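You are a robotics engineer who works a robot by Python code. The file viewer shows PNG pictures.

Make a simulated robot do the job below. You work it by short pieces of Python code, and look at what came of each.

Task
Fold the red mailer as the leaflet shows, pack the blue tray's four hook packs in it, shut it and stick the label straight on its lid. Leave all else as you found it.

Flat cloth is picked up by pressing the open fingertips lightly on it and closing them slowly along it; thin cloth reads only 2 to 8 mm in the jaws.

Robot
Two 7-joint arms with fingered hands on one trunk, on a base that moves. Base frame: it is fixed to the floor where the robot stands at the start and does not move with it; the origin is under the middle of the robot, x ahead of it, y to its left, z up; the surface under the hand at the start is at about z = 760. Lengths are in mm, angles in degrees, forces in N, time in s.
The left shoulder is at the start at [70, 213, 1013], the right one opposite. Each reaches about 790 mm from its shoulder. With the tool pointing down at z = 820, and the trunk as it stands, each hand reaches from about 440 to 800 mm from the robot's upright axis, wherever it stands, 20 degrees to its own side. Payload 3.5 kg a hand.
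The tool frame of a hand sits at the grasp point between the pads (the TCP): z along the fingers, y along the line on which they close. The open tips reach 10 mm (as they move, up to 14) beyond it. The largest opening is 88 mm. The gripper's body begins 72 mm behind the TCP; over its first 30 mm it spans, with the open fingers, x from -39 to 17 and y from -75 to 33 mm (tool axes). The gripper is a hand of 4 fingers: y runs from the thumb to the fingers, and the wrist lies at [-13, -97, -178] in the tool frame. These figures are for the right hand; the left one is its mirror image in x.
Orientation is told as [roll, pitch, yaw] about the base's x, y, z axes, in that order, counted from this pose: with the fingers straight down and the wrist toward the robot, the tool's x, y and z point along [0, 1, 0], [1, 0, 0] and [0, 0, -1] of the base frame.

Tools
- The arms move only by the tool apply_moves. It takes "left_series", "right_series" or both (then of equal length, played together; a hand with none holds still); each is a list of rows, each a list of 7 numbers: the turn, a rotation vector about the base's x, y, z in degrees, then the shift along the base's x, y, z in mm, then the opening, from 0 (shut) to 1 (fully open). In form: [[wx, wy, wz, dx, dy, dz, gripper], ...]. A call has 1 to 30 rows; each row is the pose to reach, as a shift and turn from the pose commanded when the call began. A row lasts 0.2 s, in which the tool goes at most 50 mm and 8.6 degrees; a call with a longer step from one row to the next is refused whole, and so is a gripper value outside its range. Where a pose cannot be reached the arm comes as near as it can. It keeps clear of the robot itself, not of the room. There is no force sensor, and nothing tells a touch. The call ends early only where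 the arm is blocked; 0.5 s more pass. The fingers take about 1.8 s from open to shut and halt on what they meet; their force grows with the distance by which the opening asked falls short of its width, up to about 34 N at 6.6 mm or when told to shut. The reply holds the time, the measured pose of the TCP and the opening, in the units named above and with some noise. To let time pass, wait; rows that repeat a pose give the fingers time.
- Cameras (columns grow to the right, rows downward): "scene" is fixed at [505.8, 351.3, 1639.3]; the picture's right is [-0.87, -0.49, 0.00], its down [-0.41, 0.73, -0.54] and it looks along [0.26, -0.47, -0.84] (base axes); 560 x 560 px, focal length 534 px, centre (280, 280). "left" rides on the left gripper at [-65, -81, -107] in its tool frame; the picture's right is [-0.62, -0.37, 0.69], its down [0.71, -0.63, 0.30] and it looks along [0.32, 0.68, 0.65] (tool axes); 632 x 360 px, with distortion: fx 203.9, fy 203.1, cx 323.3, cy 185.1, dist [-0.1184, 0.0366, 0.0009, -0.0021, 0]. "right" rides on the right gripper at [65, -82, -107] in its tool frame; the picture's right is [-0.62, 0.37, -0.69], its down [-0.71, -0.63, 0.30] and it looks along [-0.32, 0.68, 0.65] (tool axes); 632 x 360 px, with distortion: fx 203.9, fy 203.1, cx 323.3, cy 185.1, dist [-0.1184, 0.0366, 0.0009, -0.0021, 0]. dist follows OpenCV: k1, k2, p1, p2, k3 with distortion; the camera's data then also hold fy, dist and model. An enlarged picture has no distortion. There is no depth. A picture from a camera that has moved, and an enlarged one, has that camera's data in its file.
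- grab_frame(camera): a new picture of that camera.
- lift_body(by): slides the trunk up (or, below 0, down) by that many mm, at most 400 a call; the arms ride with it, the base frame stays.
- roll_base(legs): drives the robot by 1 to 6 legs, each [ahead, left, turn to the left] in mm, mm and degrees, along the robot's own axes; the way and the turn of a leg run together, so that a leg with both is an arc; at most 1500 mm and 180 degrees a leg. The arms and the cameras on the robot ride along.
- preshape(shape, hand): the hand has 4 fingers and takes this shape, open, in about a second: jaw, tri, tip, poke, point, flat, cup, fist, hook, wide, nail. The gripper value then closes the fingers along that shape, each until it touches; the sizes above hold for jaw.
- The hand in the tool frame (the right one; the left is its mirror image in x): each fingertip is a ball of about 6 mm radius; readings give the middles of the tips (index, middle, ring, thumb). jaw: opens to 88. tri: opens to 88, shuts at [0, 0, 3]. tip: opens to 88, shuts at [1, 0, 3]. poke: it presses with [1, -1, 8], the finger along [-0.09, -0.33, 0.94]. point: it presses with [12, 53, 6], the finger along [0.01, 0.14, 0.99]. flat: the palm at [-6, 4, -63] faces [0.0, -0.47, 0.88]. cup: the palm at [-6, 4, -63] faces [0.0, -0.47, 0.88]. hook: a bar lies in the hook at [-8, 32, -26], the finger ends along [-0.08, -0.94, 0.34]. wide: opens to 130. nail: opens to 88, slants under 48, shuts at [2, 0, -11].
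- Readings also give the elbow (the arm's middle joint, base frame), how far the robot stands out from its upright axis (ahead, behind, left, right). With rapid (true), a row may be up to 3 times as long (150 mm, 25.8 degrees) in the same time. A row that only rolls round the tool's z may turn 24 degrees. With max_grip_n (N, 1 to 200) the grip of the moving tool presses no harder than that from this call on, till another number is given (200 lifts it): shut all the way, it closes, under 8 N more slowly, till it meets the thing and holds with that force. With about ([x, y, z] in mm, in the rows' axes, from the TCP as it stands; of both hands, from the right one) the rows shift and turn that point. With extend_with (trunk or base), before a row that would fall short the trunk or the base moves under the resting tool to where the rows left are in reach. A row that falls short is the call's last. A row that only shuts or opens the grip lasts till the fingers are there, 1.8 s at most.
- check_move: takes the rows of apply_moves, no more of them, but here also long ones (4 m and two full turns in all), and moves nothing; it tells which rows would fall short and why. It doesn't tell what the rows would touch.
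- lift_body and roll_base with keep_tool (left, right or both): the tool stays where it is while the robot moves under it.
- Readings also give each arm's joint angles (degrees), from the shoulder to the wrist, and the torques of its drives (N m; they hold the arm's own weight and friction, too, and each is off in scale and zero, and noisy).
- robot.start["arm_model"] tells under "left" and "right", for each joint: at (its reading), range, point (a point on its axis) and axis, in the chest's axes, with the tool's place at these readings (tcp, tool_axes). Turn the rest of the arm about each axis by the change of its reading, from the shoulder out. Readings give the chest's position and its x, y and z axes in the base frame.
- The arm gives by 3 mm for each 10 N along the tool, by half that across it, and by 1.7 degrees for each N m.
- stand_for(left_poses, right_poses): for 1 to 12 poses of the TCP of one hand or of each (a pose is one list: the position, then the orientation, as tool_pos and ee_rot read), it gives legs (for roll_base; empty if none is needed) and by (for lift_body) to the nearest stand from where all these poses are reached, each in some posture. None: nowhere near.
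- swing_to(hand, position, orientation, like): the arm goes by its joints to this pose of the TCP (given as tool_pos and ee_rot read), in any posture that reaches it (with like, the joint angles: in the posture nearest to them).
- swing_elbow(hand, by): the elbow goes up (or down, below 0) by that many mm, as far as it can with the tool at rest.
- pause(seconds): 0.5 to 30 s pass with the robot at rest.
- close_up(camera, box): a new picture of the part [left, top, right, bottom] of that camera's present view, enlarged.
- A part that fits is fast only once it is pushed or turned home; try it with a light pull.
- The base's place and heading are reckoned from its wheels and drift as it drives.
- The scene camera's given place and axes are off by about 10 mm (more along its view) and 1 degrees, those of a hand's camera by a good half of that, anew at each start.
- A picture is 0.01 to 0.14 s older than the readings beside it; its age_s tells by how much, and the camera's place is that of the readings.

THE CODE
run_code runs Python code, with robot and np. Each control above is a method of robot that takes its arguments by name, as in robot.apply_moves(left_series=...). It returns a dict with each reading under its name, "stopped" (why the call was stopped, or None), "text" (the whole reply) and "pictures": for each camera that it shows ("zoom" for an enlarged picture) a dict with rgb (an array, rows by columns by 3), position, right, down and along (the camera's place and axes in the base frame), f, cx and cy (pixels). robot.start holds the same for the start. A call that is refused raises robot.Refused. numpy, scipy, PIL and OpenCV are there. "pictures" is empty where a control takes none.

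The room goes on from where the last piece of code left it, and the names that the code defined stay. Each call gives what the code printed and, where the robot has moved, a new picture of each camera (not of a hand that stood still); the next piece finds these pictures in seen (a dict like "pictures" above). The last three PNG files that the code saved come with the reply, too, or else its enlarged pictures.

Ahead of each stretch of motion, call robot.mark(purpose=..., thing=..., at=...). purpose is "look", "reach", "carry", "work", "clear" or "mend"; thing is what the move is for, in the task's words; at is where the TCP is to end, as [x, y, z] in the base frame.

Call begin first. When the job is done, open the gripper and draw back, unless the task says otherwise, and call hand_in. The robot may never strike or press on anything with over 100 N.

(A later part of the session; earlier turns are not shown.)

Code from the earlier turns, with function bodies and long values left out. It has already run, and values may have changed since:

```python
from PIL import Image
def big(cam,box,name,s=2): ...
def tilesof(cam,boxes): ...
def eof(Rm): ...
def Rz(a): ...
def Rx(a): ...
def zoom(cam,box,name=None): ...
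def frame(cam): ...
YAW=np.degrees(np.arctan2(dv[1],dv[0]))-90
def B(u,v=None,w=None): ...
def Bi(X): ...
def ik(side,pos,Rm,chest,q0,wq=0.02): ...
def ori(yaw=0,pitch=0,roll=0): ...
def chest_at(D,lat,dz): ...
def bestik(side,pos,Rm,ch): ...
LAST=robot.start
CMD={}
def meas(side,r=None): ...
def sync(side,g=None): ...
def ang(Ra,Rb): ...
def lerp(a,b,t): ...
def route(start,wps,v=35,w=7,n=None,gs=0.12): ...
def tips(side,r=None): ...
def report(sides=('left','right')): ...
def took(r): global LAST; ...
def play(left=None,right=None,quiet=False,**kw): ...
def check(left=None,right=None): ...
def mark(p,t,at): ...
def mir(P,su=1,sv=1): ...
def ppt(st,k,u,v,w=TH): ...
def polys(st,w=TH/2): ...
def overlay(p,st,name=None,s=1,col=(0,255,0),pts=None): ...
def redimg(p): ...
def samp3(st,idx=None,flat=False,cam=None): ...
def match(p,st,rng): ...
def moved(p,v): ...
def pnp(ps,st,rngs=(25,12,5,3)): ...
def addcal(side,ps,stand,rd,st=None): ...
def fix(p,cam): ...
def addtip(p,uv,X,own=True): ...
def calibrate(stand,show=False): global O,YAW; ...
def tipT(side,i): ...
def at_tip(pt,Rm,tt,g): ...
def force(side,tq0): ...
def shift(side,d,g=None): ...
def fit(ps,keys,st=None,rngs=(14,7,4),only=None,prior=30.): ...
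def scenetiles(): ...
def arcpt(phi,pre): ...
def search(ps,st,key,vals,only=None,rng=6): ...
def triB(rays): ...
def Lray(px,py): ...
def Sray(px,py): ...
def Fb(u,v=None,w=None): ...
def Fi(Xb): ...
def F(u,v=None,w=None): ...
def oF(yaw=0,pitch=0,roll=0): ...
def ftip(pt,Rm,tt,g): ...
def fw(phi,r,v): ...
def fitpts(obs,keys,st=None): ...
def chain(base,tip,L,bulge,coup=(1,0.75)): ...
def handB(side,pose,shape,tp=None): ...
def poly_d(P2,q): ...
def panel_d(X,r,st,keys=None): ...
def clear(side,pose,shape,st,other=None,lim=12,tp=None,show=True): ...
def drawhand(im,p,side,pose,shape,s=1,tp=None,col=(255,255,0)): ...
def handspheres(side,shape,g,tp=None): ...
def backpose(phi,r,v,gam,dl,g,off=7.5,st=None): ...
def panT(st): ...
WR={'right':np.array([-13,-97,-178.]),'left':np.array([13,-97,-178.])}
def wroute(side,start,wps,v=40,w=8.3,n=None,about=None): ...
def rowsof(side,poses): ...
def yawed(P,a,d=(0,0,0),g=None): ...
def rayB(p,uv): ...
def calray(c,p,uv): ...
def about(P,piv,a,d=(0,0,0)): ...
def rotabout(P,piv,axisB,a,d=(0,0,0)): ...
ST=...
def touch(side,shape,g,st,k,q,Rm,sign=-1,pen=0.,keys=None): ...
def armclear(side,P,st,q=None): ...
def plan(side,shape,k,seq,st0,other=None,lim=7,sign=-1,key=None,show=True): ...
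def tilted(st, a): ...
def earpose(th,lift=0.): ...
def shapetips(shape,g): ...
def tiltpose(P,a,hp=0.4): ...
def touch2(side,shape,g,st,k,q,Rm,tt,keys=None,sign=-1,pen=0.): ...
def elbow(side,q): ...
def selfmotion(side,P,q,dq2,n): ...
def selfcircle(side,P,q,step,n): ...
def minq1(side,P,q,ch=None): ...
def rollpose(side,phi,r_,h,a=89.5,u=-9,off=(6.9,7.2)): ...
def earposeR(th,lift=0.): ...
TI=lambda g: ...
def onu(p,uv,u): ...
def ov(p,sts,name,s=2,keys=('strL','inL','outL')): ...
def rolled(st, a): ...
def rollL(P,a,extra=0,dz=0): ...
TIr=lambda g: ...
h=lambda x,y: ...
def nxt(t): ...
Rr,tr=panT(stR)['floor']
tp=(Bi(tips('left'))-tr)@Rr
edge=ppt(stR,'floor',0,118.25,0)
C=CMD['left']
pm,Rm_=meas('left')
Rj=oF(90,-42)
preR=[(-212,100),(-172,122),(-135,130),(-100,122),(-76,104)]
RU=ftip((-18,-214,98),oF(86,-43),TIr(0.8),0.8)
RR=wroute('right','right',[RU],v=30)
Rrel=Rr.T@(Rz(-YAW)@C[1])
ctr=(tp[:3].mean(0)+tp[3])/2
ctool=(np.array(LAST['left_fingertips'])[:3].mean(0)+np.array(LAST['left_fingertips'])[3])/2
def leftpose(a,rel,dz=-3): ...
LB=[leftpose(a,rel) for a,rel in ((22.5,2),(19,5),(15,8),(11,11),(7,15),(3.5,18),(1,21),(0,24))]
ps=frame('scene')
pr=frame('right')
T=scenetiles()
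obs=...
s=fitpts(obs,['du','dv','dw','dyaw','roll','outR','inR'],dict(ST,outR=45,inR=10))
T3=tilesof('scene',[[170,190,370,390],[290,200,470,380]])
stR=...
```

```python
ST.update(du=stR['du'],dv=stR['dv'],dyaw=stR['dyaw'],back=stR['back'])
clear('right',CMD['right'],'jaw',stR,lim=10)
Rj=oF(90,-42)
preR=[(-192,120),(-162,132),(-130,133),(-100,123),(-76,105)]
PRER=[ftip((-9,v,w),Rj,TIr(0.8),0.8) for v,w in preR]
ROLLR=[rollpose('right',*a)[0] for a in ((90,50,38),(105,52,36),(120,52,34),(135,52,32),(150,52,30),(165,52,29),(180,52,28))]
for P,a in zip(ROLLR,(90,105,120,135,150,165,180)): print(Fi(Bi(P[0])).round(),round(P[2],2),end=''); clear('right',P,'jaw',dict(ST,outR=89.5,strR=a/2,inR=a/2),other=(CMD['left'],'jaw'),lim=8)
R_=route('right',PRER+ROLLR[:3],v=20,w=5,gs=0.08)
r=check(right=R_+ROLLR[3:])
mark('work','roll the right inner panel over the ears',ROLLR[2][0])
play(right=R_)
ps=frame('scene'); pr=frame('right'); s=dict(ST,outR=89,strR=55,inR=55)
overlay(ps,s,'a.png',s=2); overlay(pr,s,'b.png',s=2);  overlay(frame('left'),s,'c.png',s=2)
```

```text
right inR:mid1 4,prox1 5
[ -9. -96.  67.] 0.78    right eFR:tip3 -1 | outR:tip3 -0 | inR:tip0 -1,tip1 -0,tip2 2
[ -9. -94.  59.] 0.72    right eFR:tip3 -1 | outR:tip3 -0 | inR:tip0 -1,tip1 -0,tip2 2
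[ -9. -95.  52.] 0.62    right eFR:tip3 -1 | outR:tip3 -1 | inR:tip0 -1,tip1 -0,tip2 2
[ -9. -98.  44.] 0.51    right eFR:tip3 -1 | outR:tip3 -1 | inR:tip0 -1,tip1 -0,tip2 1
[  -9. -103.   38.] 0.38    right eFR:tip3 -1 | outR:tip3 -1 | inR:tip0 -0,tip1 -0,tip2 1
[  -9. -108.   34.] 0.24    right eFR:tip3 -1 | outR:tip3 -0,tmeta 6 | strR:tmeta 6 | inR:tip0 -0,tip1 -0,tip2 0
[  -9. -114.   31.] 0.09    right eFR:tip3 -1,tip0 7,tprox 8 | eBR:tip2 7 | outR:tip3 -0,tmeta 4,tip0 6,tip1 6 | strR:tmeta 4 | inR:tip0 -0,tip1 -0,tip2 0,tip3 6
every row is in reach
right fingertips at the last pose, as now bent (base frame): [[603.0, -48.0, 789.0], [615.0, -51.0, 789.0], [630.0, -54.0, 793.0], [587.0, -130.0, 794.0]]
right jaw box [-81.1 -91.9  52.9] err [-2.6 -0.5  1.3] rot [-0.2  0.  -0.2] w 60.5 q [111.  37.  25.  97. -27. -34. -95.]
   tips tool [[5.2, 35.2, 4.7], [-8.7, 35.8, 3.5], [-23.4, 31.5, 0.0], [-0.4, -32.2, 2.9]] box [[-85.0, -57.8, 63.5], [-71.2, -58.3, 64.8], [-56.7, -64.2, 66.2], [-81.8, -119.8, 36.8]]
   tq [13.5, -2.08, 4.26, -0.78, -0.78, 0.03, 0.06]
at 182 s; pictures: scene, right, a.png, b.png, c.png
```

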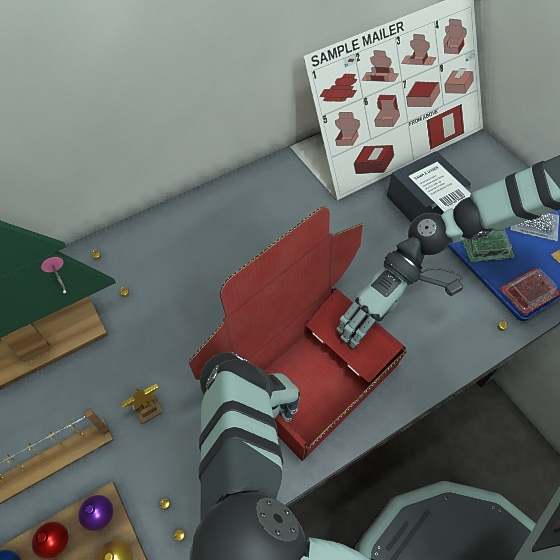

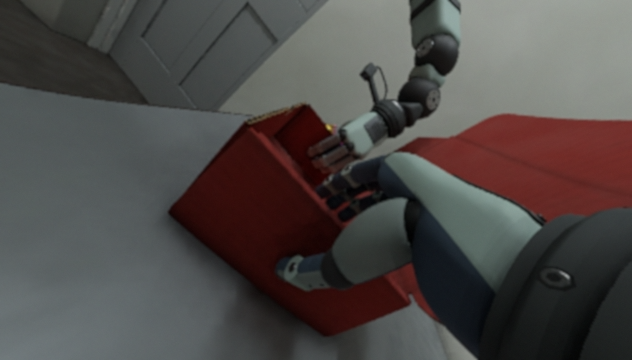

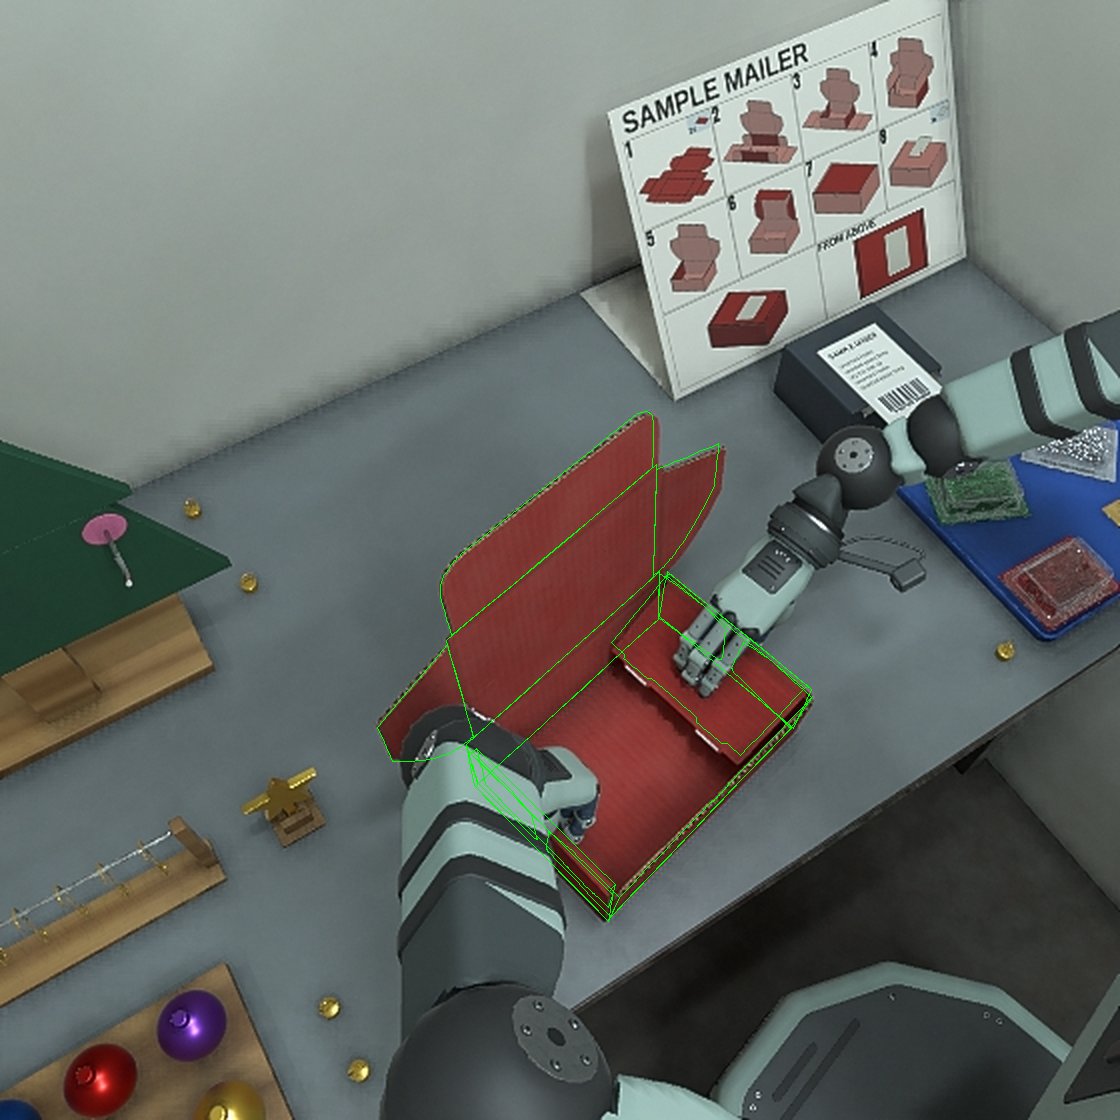

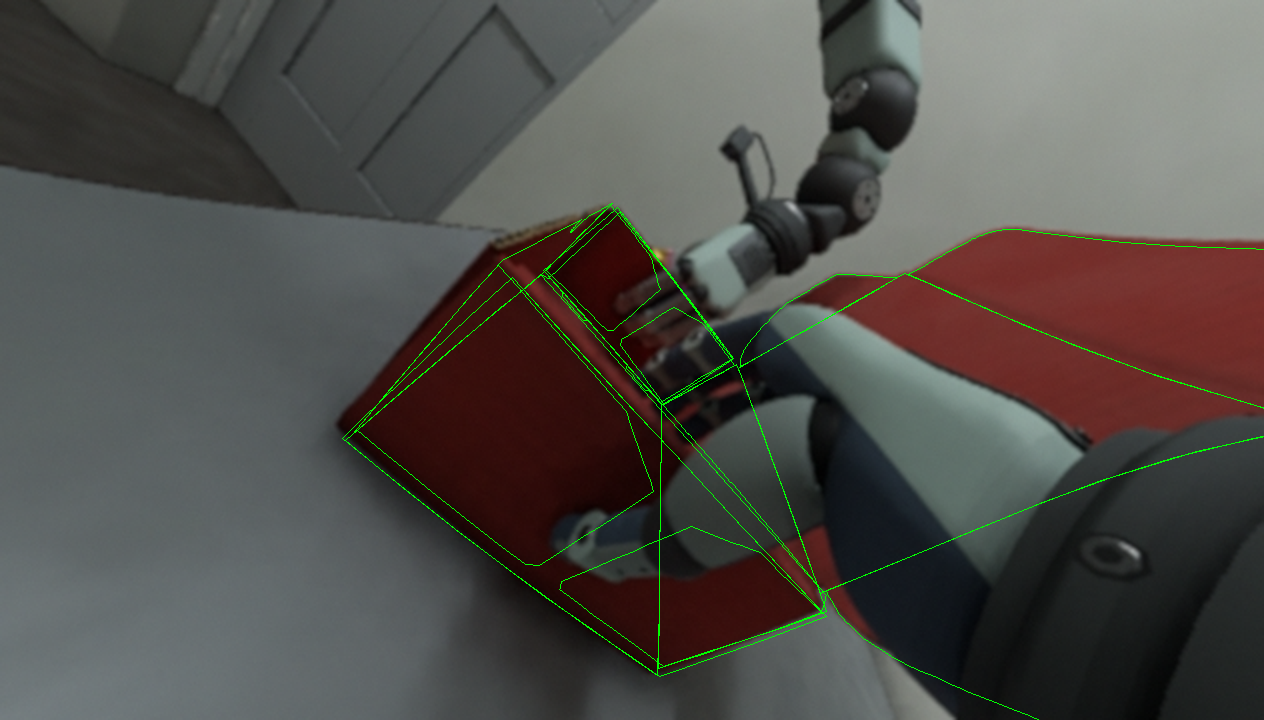

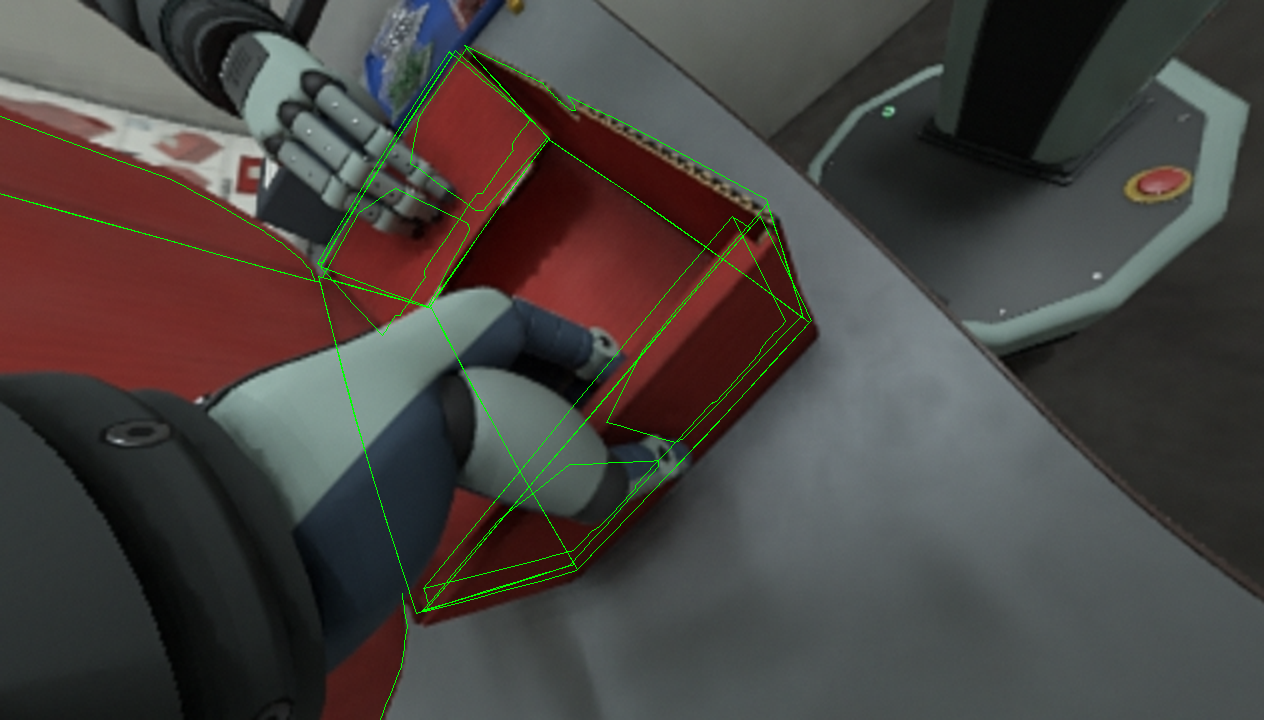

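```python
last=(ROLLR[-1][0]+Rz(YAW)@np.array([0,0,1.]),ROLLR[-1][1],0.0)
R_=route('right',ROLLR[3:-1]+[last],v=12,w=4,gs=0.09)
mark('work','roll the right inner panel home, tabs into the slots',last[0])
play(right=R_+[last]*8,max_grip_n=30)
z=zoom('scene',[310,275,420,385]); Image.fromarray(z['rgb']).resize((1120,1120),Image.LANCZOS).save('a.png')
big('left',[170,10,300,150],'c.png',s=2)
```

```text
right jaw box [ -81.2 -108.1   33.9] err [-2.   2.2  2. ] rot [ 0.2 -0.   0.5] w 23.9 q [123.  21.  20. 101.  -8. -27. -91.]
   tips tool [[4.1, 19.8, 2.8], [-8.7, 19.9, 3.4], [-23.6, 19.1, -1.4], [0.4, -11.4, 1.5]] box [[-84.8, -88.3, 30.2], [-72.0, -88.6, 29.6], [-57.1, -89.5, 34.4], [-81.9, -119.5, 33.0]]
   tq [12.95, -0.05, 1.01, -2.94, 0.8, 0.24, 0.05]
at 186 s; pictures: scene, right, a.png, c.png
```

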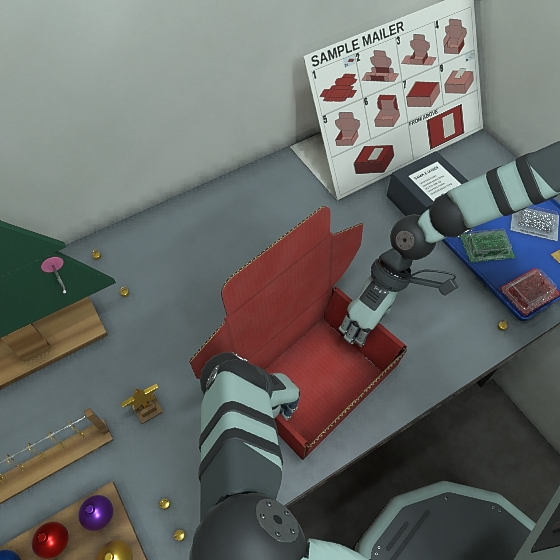

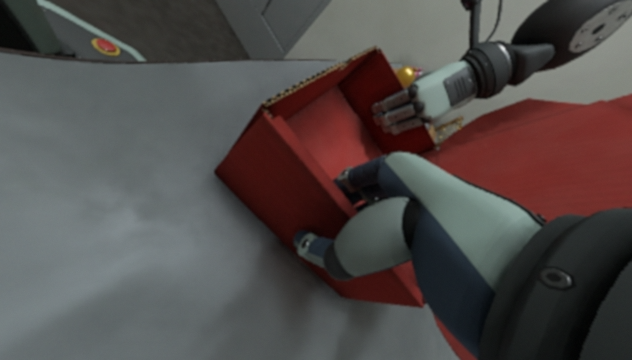

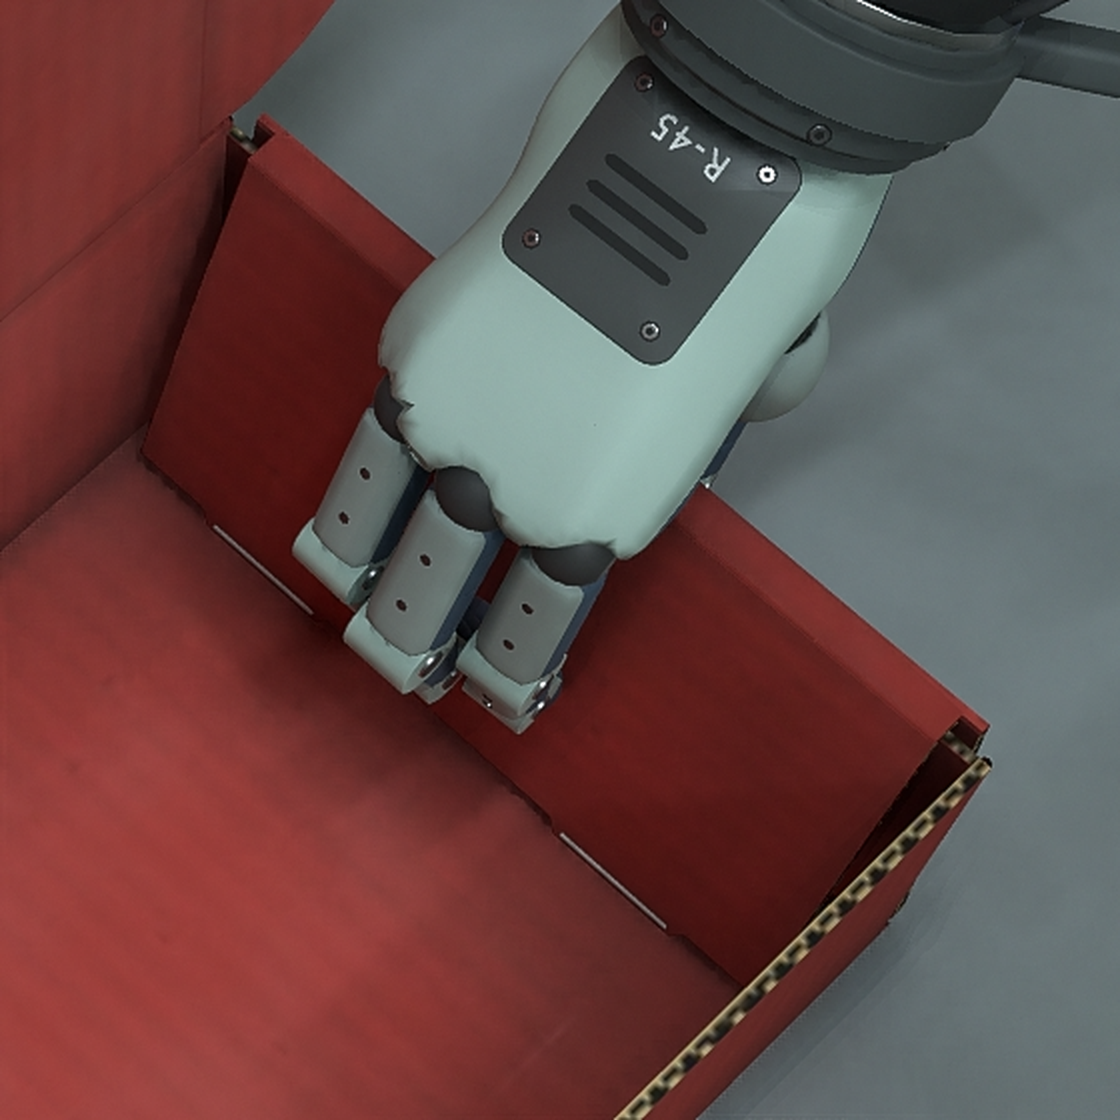

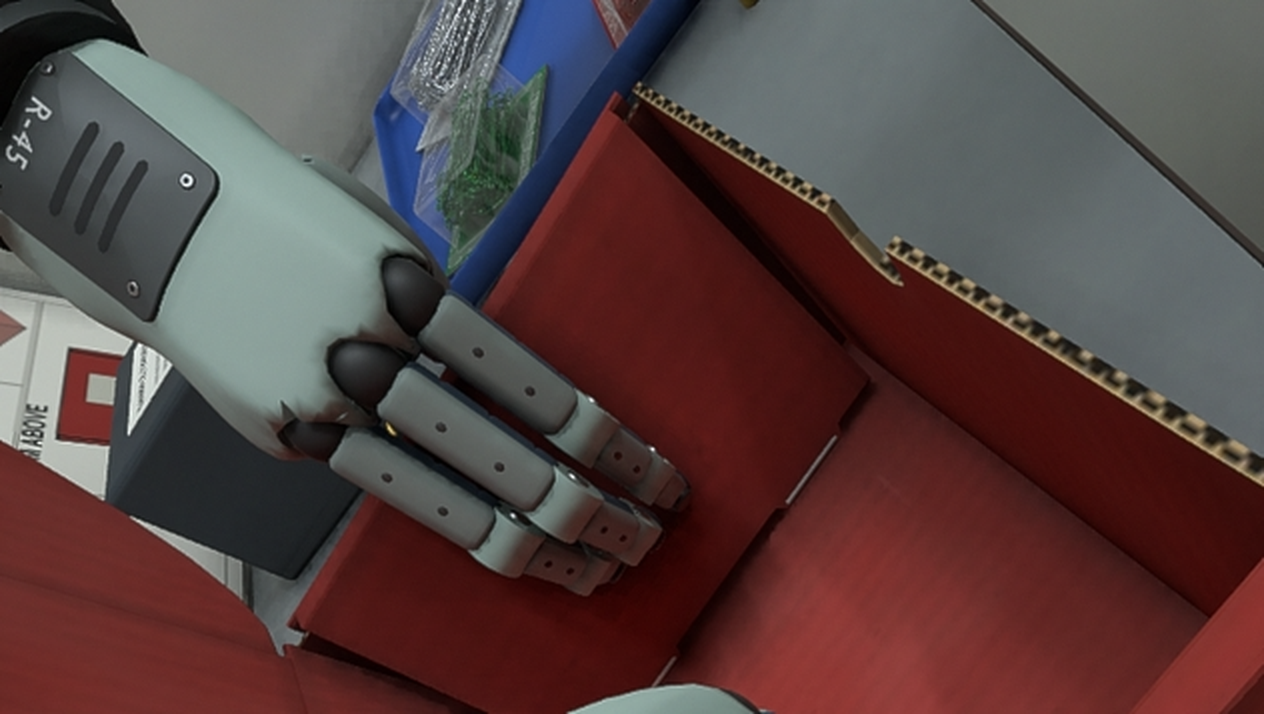

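```python
took(robot.pause(seconds=1.5)); report(['right'])
z=zoom('scene',[310,275,420,385]); Image.fromarray(z['rgb']).resize((1120,1120),Image.LANCZOS).save('a.png')
```

```text
right jaw box [ -80.3 -112.6   33.7] err [-1.1 -2.4  1.8] rot [ 0.  -0.1  0.3] w 11.6 q [123.  21.  19. 101.  -7. -27. -91.]
   tips tool [[6.0, 10.7, 2.4], [-8.1, 11.8, 2.4], [-22.0, 11.6, -1.2], [1.2, -4.9, -0.6]] box [[-86.0, -101.9, 30.8], [-71.9, -101.2, 30.8], [-58.0, -101.6, 34.4], [-81.7, -117.4, 34.6]]
   tq [12.88, -1.64, 4.43, -1.18, -1.06, -0.24, 0.19]
at 187 s; pictures: scene, right, a.png
```

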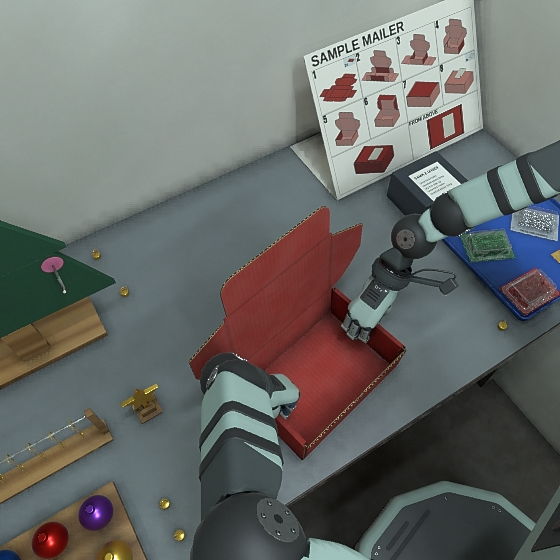

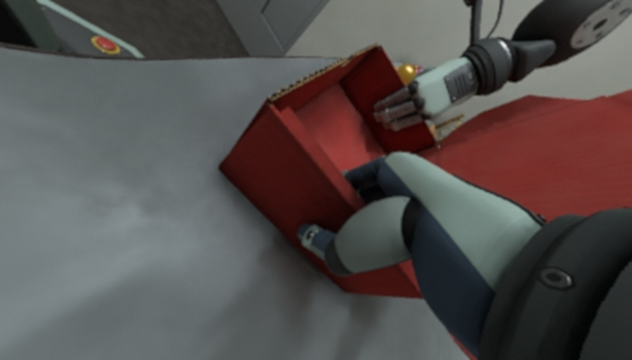

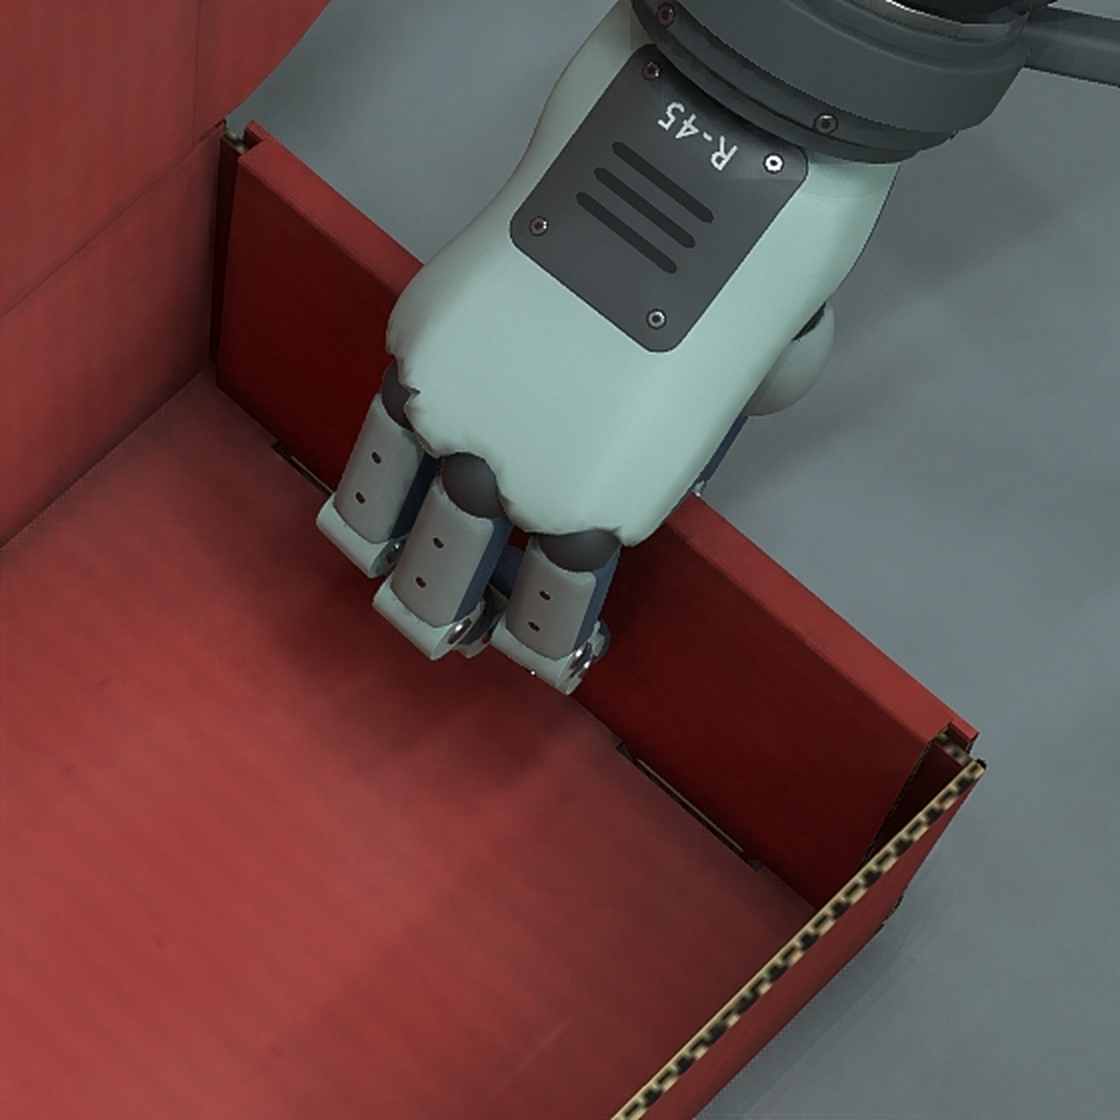

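```python
ST.update(outR=90.5,strR=90,inR=89.5,eBR=90,eFR=90)
T3=tilesof('scene',[[170,190,370,390],[270,270,430,430],[250,370,380,470]])
st=fit(T3,['du','dv','dyaw','back','lid','wingR','wingL','tuck'],ST,rngs=(8,5,3),only=['floor','lid','tuck','wingL','wingR','back']); 
overlay(frame('scene'),st,'a.png',s=2)
def wingpose(side,al,th,h_,r_,o,g=0.02,st0=None):
    sg=1 if side=='left' else -1; k='wingL' if sg>0 else 'wingR'
    s=dict(st0 or ST); s.update({k:al,'lid':th})
    return touch2(side,'jaw',g,s,k,(157+h_,sg*(106.3+r_)),oF(*o),np.array([-sg*5,6,3.])),s
LHf=(F(-14,-22,1),oF(-45,0),0.3)
q=np.array(LAST['right_joint angles'],float)
for al,th,h_,r_,o in ((4,0,48,52,(88,-58)),(22,14,48,53,(86,-58)),(40,17,50,54,(84,-57)),(58,14,52,54,(82,-55)),(76,9,54,53,(80,-53)),(93,5,55,50,(80,-52))):
    P,s=wingpose('right',al,th,h_,r_,o,st0=st); q,e=armclear('right',P,s,q); print(al,Fi(Bi(P[0])).round(),Bi(P[0]+P[1]@WR['right']).round(),q.round(),round(e,1)); clear('right',P,'jaw',s,other=(LHf,'jaw'),lim=25)
```

```text
{'du': -67.7, 'dv': 4.0, 'dyaw': -3.1, 'back': 85.9, 'lid': 0.0, 'wingR': 4.0, 'wingL': 0.1, 'tuck': -0.7} 166 0.11
4 [  95. -166.  123.] [  22. -369.  135.] [ 67.  41.  94.  49. -17. -79. -94.] 0.0
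    right wingR:prox0 0,mid0 1,tip0 3,tip3 11
22 [  63. -165.  121.] [ -17. -366.  133.] [ 66.  50.  91.  66. -19. -69. -96.] 0.0
    right wingR:tip0 0,mid0 3,tip3 7,prox0 8
40 [  45. -159.  118.] [ -43. -359.  133.] [ 67.  55.  87.  76. -18. -62. -99.] 0.0
    right wingR:tip0 -0,mid0 5,tip3 7,tip1 11
58 [  34. -148.  120.] [ -60. -346.  143.] [  70.   58.   84.   84.  -16.  -55. -101.] 0.0
    right wingR:tip0 0,mid0 5,tip3 8,tip1 8
76 [  30. -133.  126.] [ -70. -330.  155.] [  73.   59.   83.   90.  -13.  -48. -103.] 0.0
    right wingR:tip0 0,mid0 4,mid1 5,tip1 5
93 [  33. -118.  130.] [ -66. -314.  164.] [  74.   58.   82.   91.  -11.  -45. -103.] 0.0
    right lid:mid2 18,tip2 18,prox2 24 | wingR:tip0 -0,mid1 0,tip1 1,mid0 4
at 187 s; pictures: a.png
```

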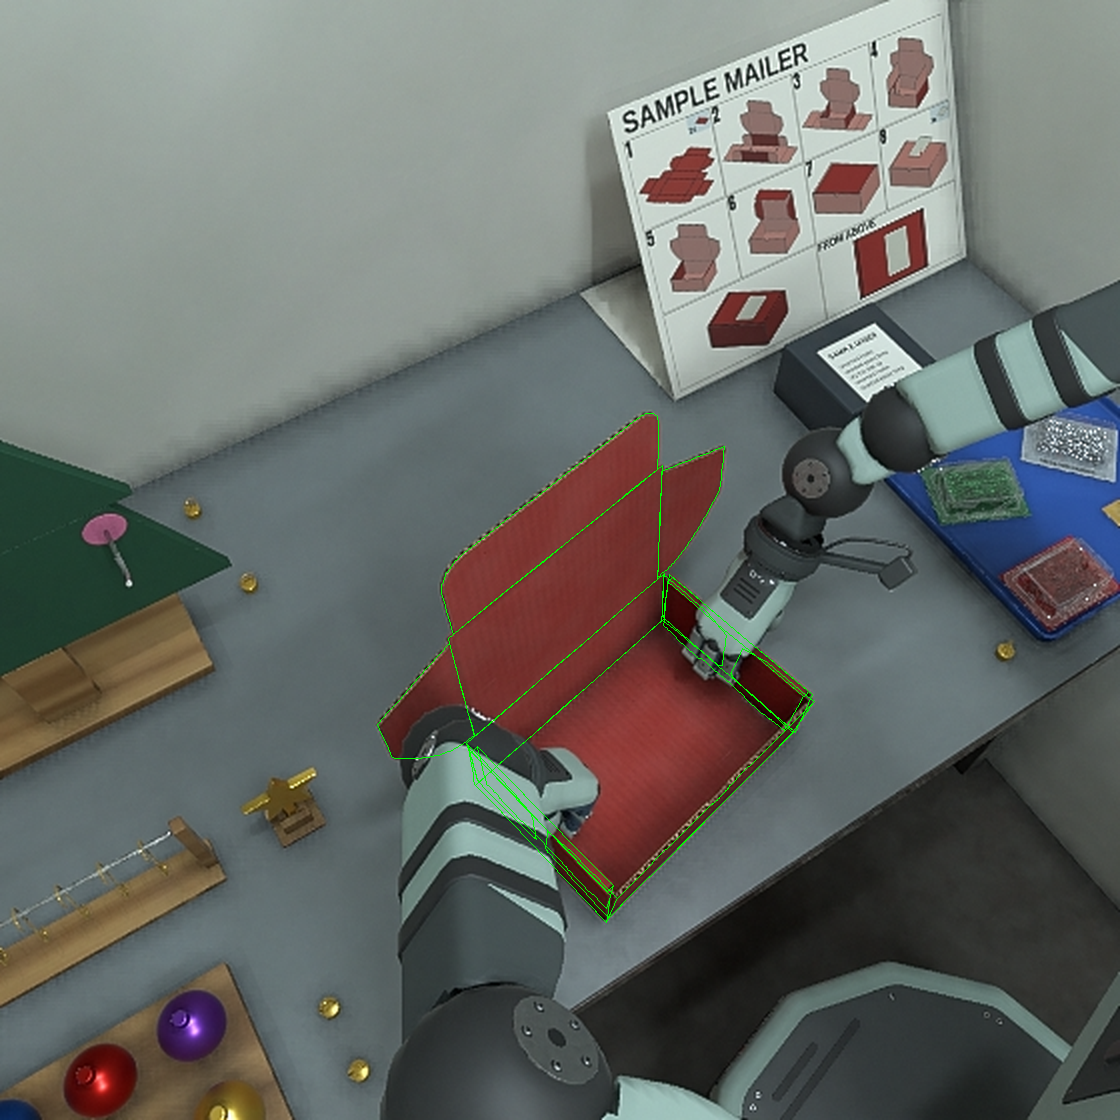

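```python
ST.update(st)
CL,CR=CMD['left'],CMD['right']
mark('clear','side walls of the red mailer',CR[0])
play(left=[(CL[0],CL[1],0.32)],right=[(CR[0],CR[1],0.32)],quiet=True)
print(LAST['left_width'],LAST['right_width'])
WR_=[wingpose('right',*a)[0] for a in ((4,0,48,52,(88,-58)),(22,14,48,53,(86,-58)),(40,17,50,54,(84,-57)),(58,14,52,54,(82,-55)),(76,9,54,53,(80,-53)),(93,5,55,50,(80,-52)))]
W0=(WR_[0][0]+Rz(YAW)@np.array([9,0,0.]),WR_[0][1],0.02)
LHf=(F(-14,-22,1),oF(-45,0),0.3)
pl_=Fi(Bi(CL[0])); pr_=Fi(Bi(CR[0])); print(pl_,pr_)
Lw=[(F(pl_[0],114,62),oF(-96,6,-3),0.32),(F(pl_[0],112,104),oF(-88,0),0.32),(F(-12,30,104),oF(-60,0),0.3),(F(-14,-18,66),oF(-46,0),0.3),(F(-14,-22,22),oF(-45,0),0.3)]
RL=wroute('left','left',Lw,v=36)+[LHf]
Rw=[(F(pr_[0],-114,62),oF(90,0),0.32),(F(pr_[0],-118,104),oF(90,-6),0.32),(F(25,-185,122),oF(89,-32),0.1),(F(70,-212,124),oF(88,-50),0.02),(F(104,-205,123),oF(88,-58),0.02),W0]
RR=wroute('right','right',Rw,v=38)
print(len(RL),len(RR))
for i in range(max(len(RL),len(RR))):
    a,b=RL[min(i,len(RL)-1)],RR[min(i,len(RR)-1)]
    Da=clear('left',a,'jaw',ST,other=(b,'jaw'),show=False); Db=clear('right',b,'jaw',ST,show=False)
    print(i,{k:round(float(v.min())) for k,v in Da.items() if v.min()<12},{k:round(float(v.min())) for k,v in Db.items() if v.min()<20})
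r=check(left=RL,right=RR+WR_)
```

```text
30.3 26.9
[ -9.66 117.62  31.35] [  -5.38 -114.64   31.96]
11 10
0 {'eFL': 11, 'outL': 11, 'inL': 7} {'eFR': 13, 'eBR': 13, 'outR': 11, 'strR': 9, 'inR': 8}
1 {'outL': 9, 'strL': 9, 'inL': 10} {'strR': 18, 'inR': 18}
2 {} {}
3 {} {}
4 {} {}
5 {} {'wingR': 17}
6 {} {'wingR': 15}
7 {} {}
8 {} {}
9 {'floor': 11} {'wingR': 9}
10 {'floor': -7, 'table': -9} {'wingR': 9}
every row is in reach
left fingertips at the last pose, as now bent (base frame): [[620.0, -16.0, 763.0], [632.0, -9.0, 763.0], [645.0, -3.0, 766.0], [605.0, 22.0, 764.0]]
right fingertips at the last pose, as now bent (base frame): [[639.0, -88.0, 908.0], [651.0, -94.0, 908.0], [663.0, -102.0, 910.0], [633.0, -112.0, 877.0]]
at 189 s; pictures: scene, right, left
```

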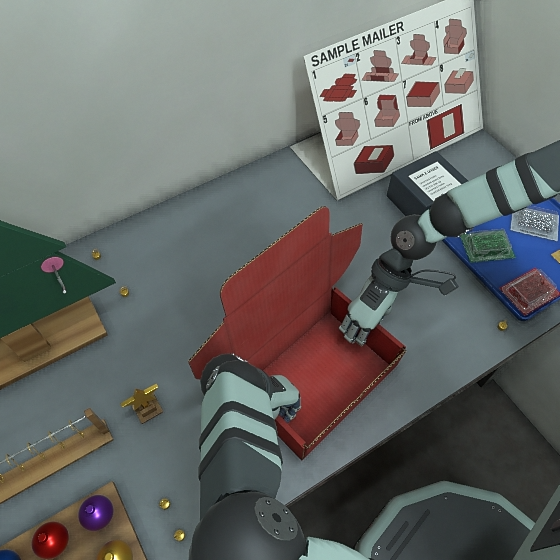

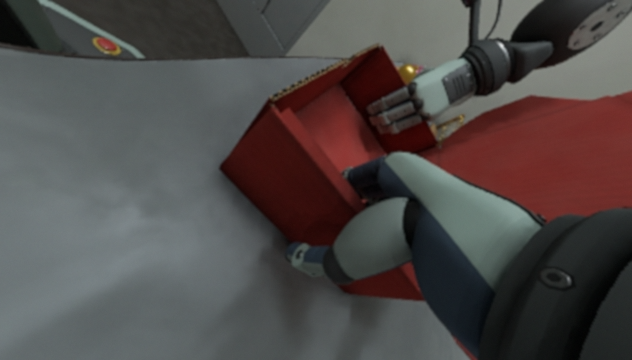

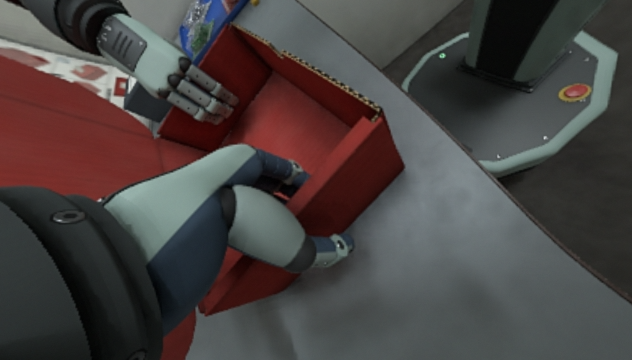

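```python
mark('reach','right wing of the lid (left hand holds the floor)',W0[0])
play(left=RL,right=RR,quiet=True,max_grip_n=12)
mark('work','crease the right wing of the lid',WR_[2][0])
play(right=route('right',WR_[:3],v=18))
ps=frame('scene'); T3=tilesof('scene',[[170,190,370,390],[270,210,430,370]])
s=search(T3,dict(ST,wingR=40,back=88),'lid',list(range(0,32,3)),only=['lid','tuck','wingL'],rng=4)
s=fit(T3,['du','dv','dyaw','back','lid'],s,only=['floor','lid','tuck','wingL','back'])
overlay(ps,s,'a.png',s=2); overlay(frame('right'),s,'b.png',s=2); overlay(frame('left'),s,'c.png',s=2)
```

```text
right jaw box [ -29.4 -158.3  119.8] err [-2.  -1.4  2. ] rot [ 0.1 -0.2 -0.2] w 2.5 q [ 75.  54.  70.  77. -39. -58. -86.]
   tips tool [[5.4, 4.3, 1.8], [-9.6, 7.4, 3.7], [-22.9, 7.3, 0.5], [-0.3, -7.9, 1.9]] box [[-34.1, -153.6, 122.5], [-18.8, -152.8, 124.1], [-6.1, -157.7, 125.8], [-29.5, -161.0, 112.2]]
   tq [11.81, 1.14, 5.89, 0.74, -1.04, -0.3, 0.16]
lid {0: 0, 3: 19, 6: 1, 9: 1, 12: 50, 15: 10, 18: 5, 21: 4, 24: 1, 27: 6, 30: 4}
{'du': -68.3, 'dv': 3.4, 'dyaw': -3.8, 'back': 91.3, 'lid': 7.0} 85 0.29
at 195 s; pictures: scene, right, left, a.png, b.png, c.png
```

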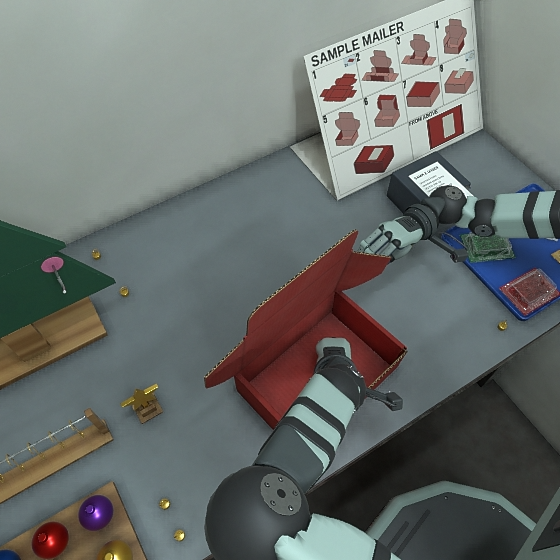

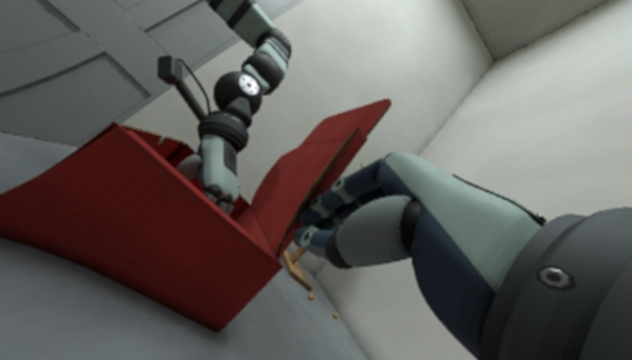

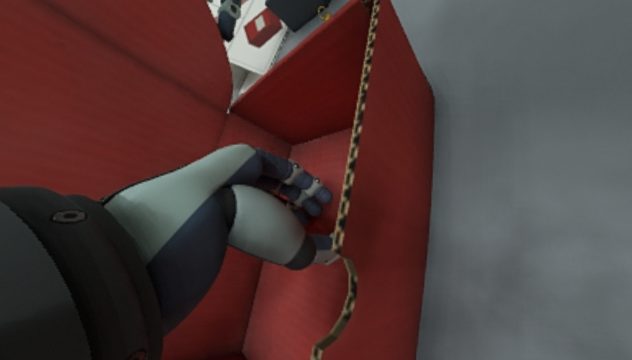

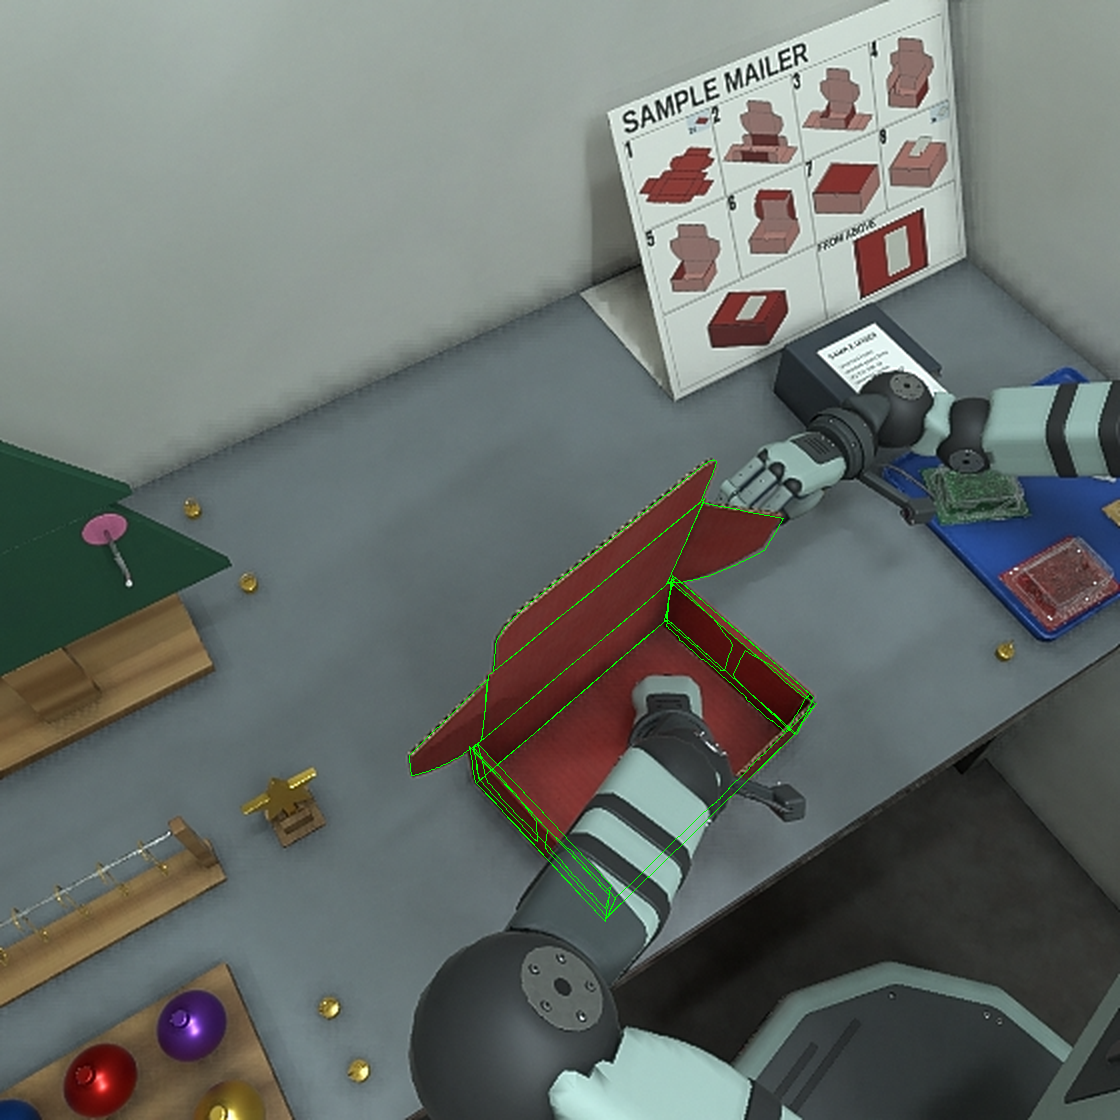

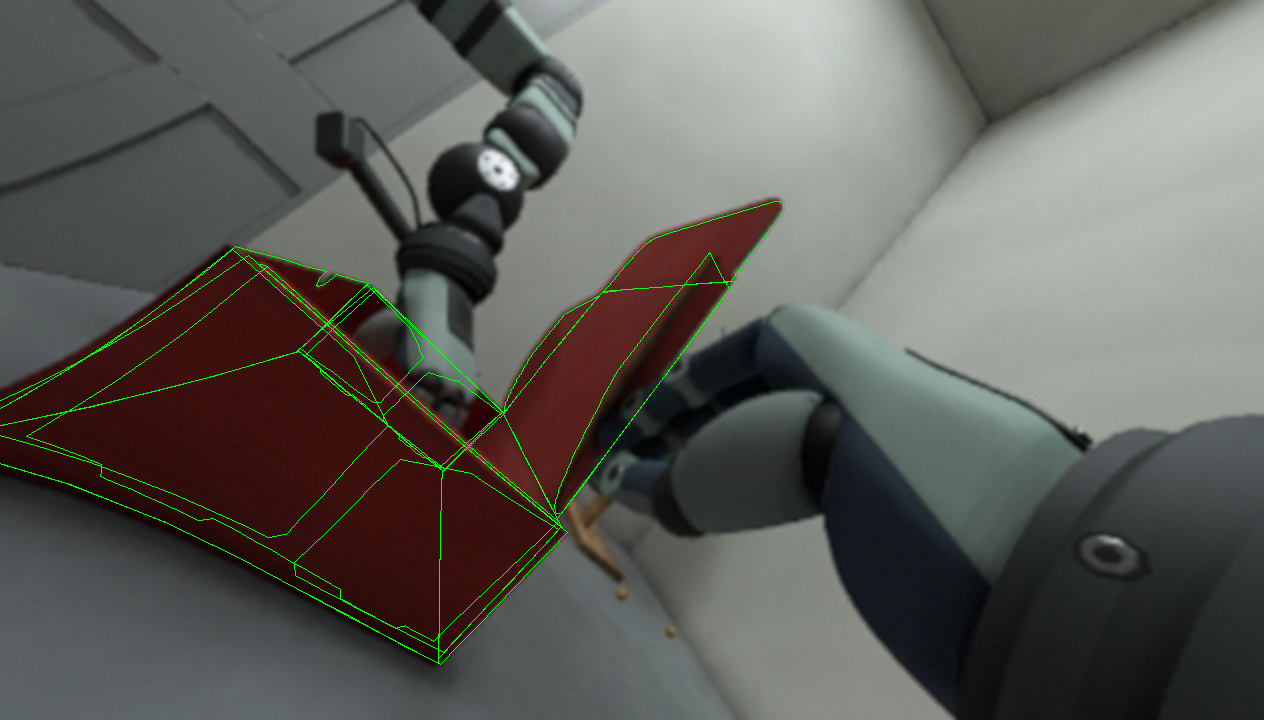

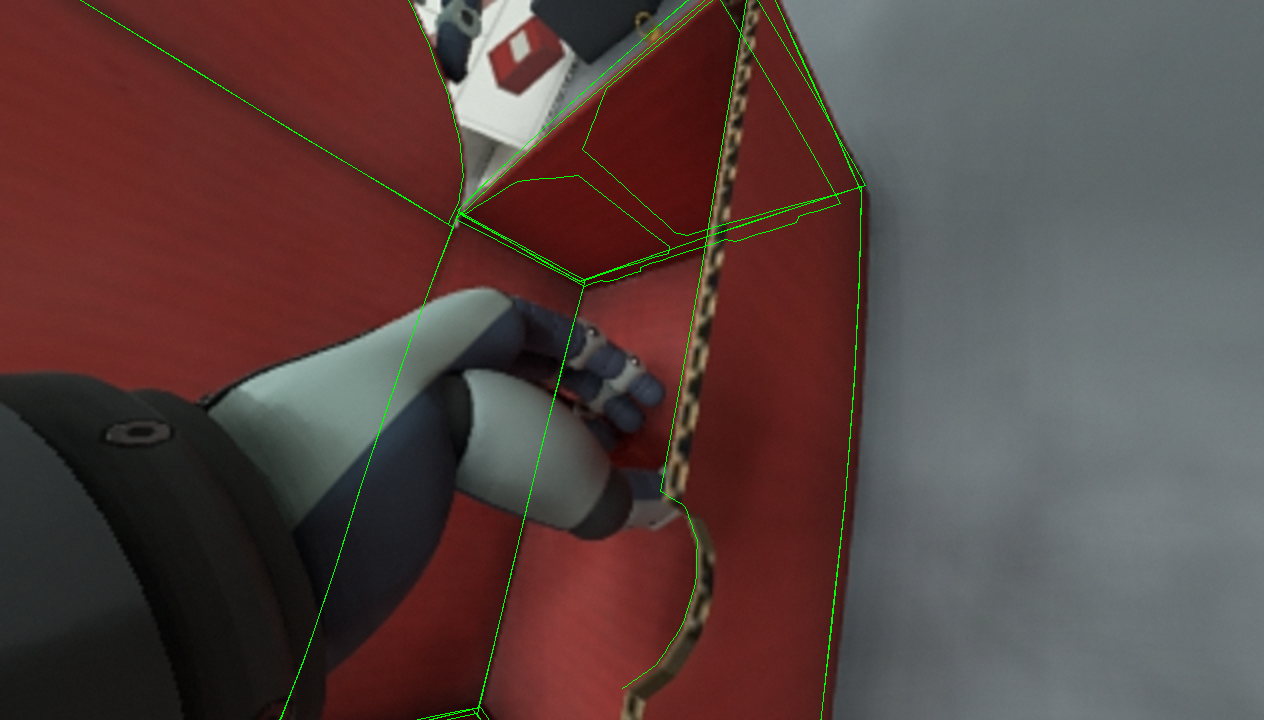

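```python
ST.update(du=s['du'],dv=s['dv'],dyaw=s['dyaw']); s0=dict(ST,back=91.)
WR2=[wingpose('right',*a,st0=s0)[0] for a in ((58,6,51,54,(82,-55)),(76,5,53,53,(80,-53)),(93,4,55,50,(79,-52)))]
for P in WR2: print(Fi(Bi(P[0])).round())
clear('right',WR2[-1],'jaw',dict(s0,lid=5,wingR=93),other=(CMD['left'],'jaw'),lim=25); clear('left',CMD['left'],'jaw',dict(s0,lid=5,wingR=93),lim=25)
mark('work','crease the right wing of the lid',WR2[-1][0])
play(right=route('right',WR2,v=16))
ps=frame('scene'); T3=tilesof('scene',[[170,190,370,390],[270,210,430,370]])
s=fit(T3,['du','dv','dyaw','back','lid'],dict(s0,lid=5,wingR=92),only=['floor','lid','tuck','wingL','back'])
z=zoom('scene',[310,215,410,315]); overlay(z,s,'a.png',s=2); overlay(frame('right'),s,'b.png',s=2)
```

```text
[  33. -148.  122.]
[  26. -133.  124.]
[  26. -118.  127.]
    right lid:mid2 17,tip2 18,prox2 23 | wingR:tip0 -0,mid1 1,tip1 1,mid0 4
    left floor:tip2 -7,tip1 -5,tip3 -5,tip0 -4 | table:tip3 -9,tip1 -8,tip0 -8,tip2 -5
right jaw box [ -53.3 -118.5  127.2] err [-3.  -2.3  0.5] rot [-0.1 -0.1  0. ] w 0.9 q [ 89.  59.  58.  97. -28. -38. -97.]
   tips tool [[4.4, 7.1, 3.6], [-9.6, 7.4, 3.7], [-22.9, 7.3, 0.5], [-0.3, -7.9, 1.9]] box [[-55.7, -110.4, 130.6], [-42.1, -113.7, 130.8], [-29.9, -119.6, 132.7], [-53.8, -121.8, 119.9]]
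   tq [11.84, -1.31, 7.06, 1.32, -1.43, -0.26, 0.18]
{'du': -56.9, 'dv': 4.0, 'dyaw': -4.3, 'back': 101.1, 'lid': -9.0} 81 0.25
at 196 s; pictures: scene, right, left, a.png, b.png
```

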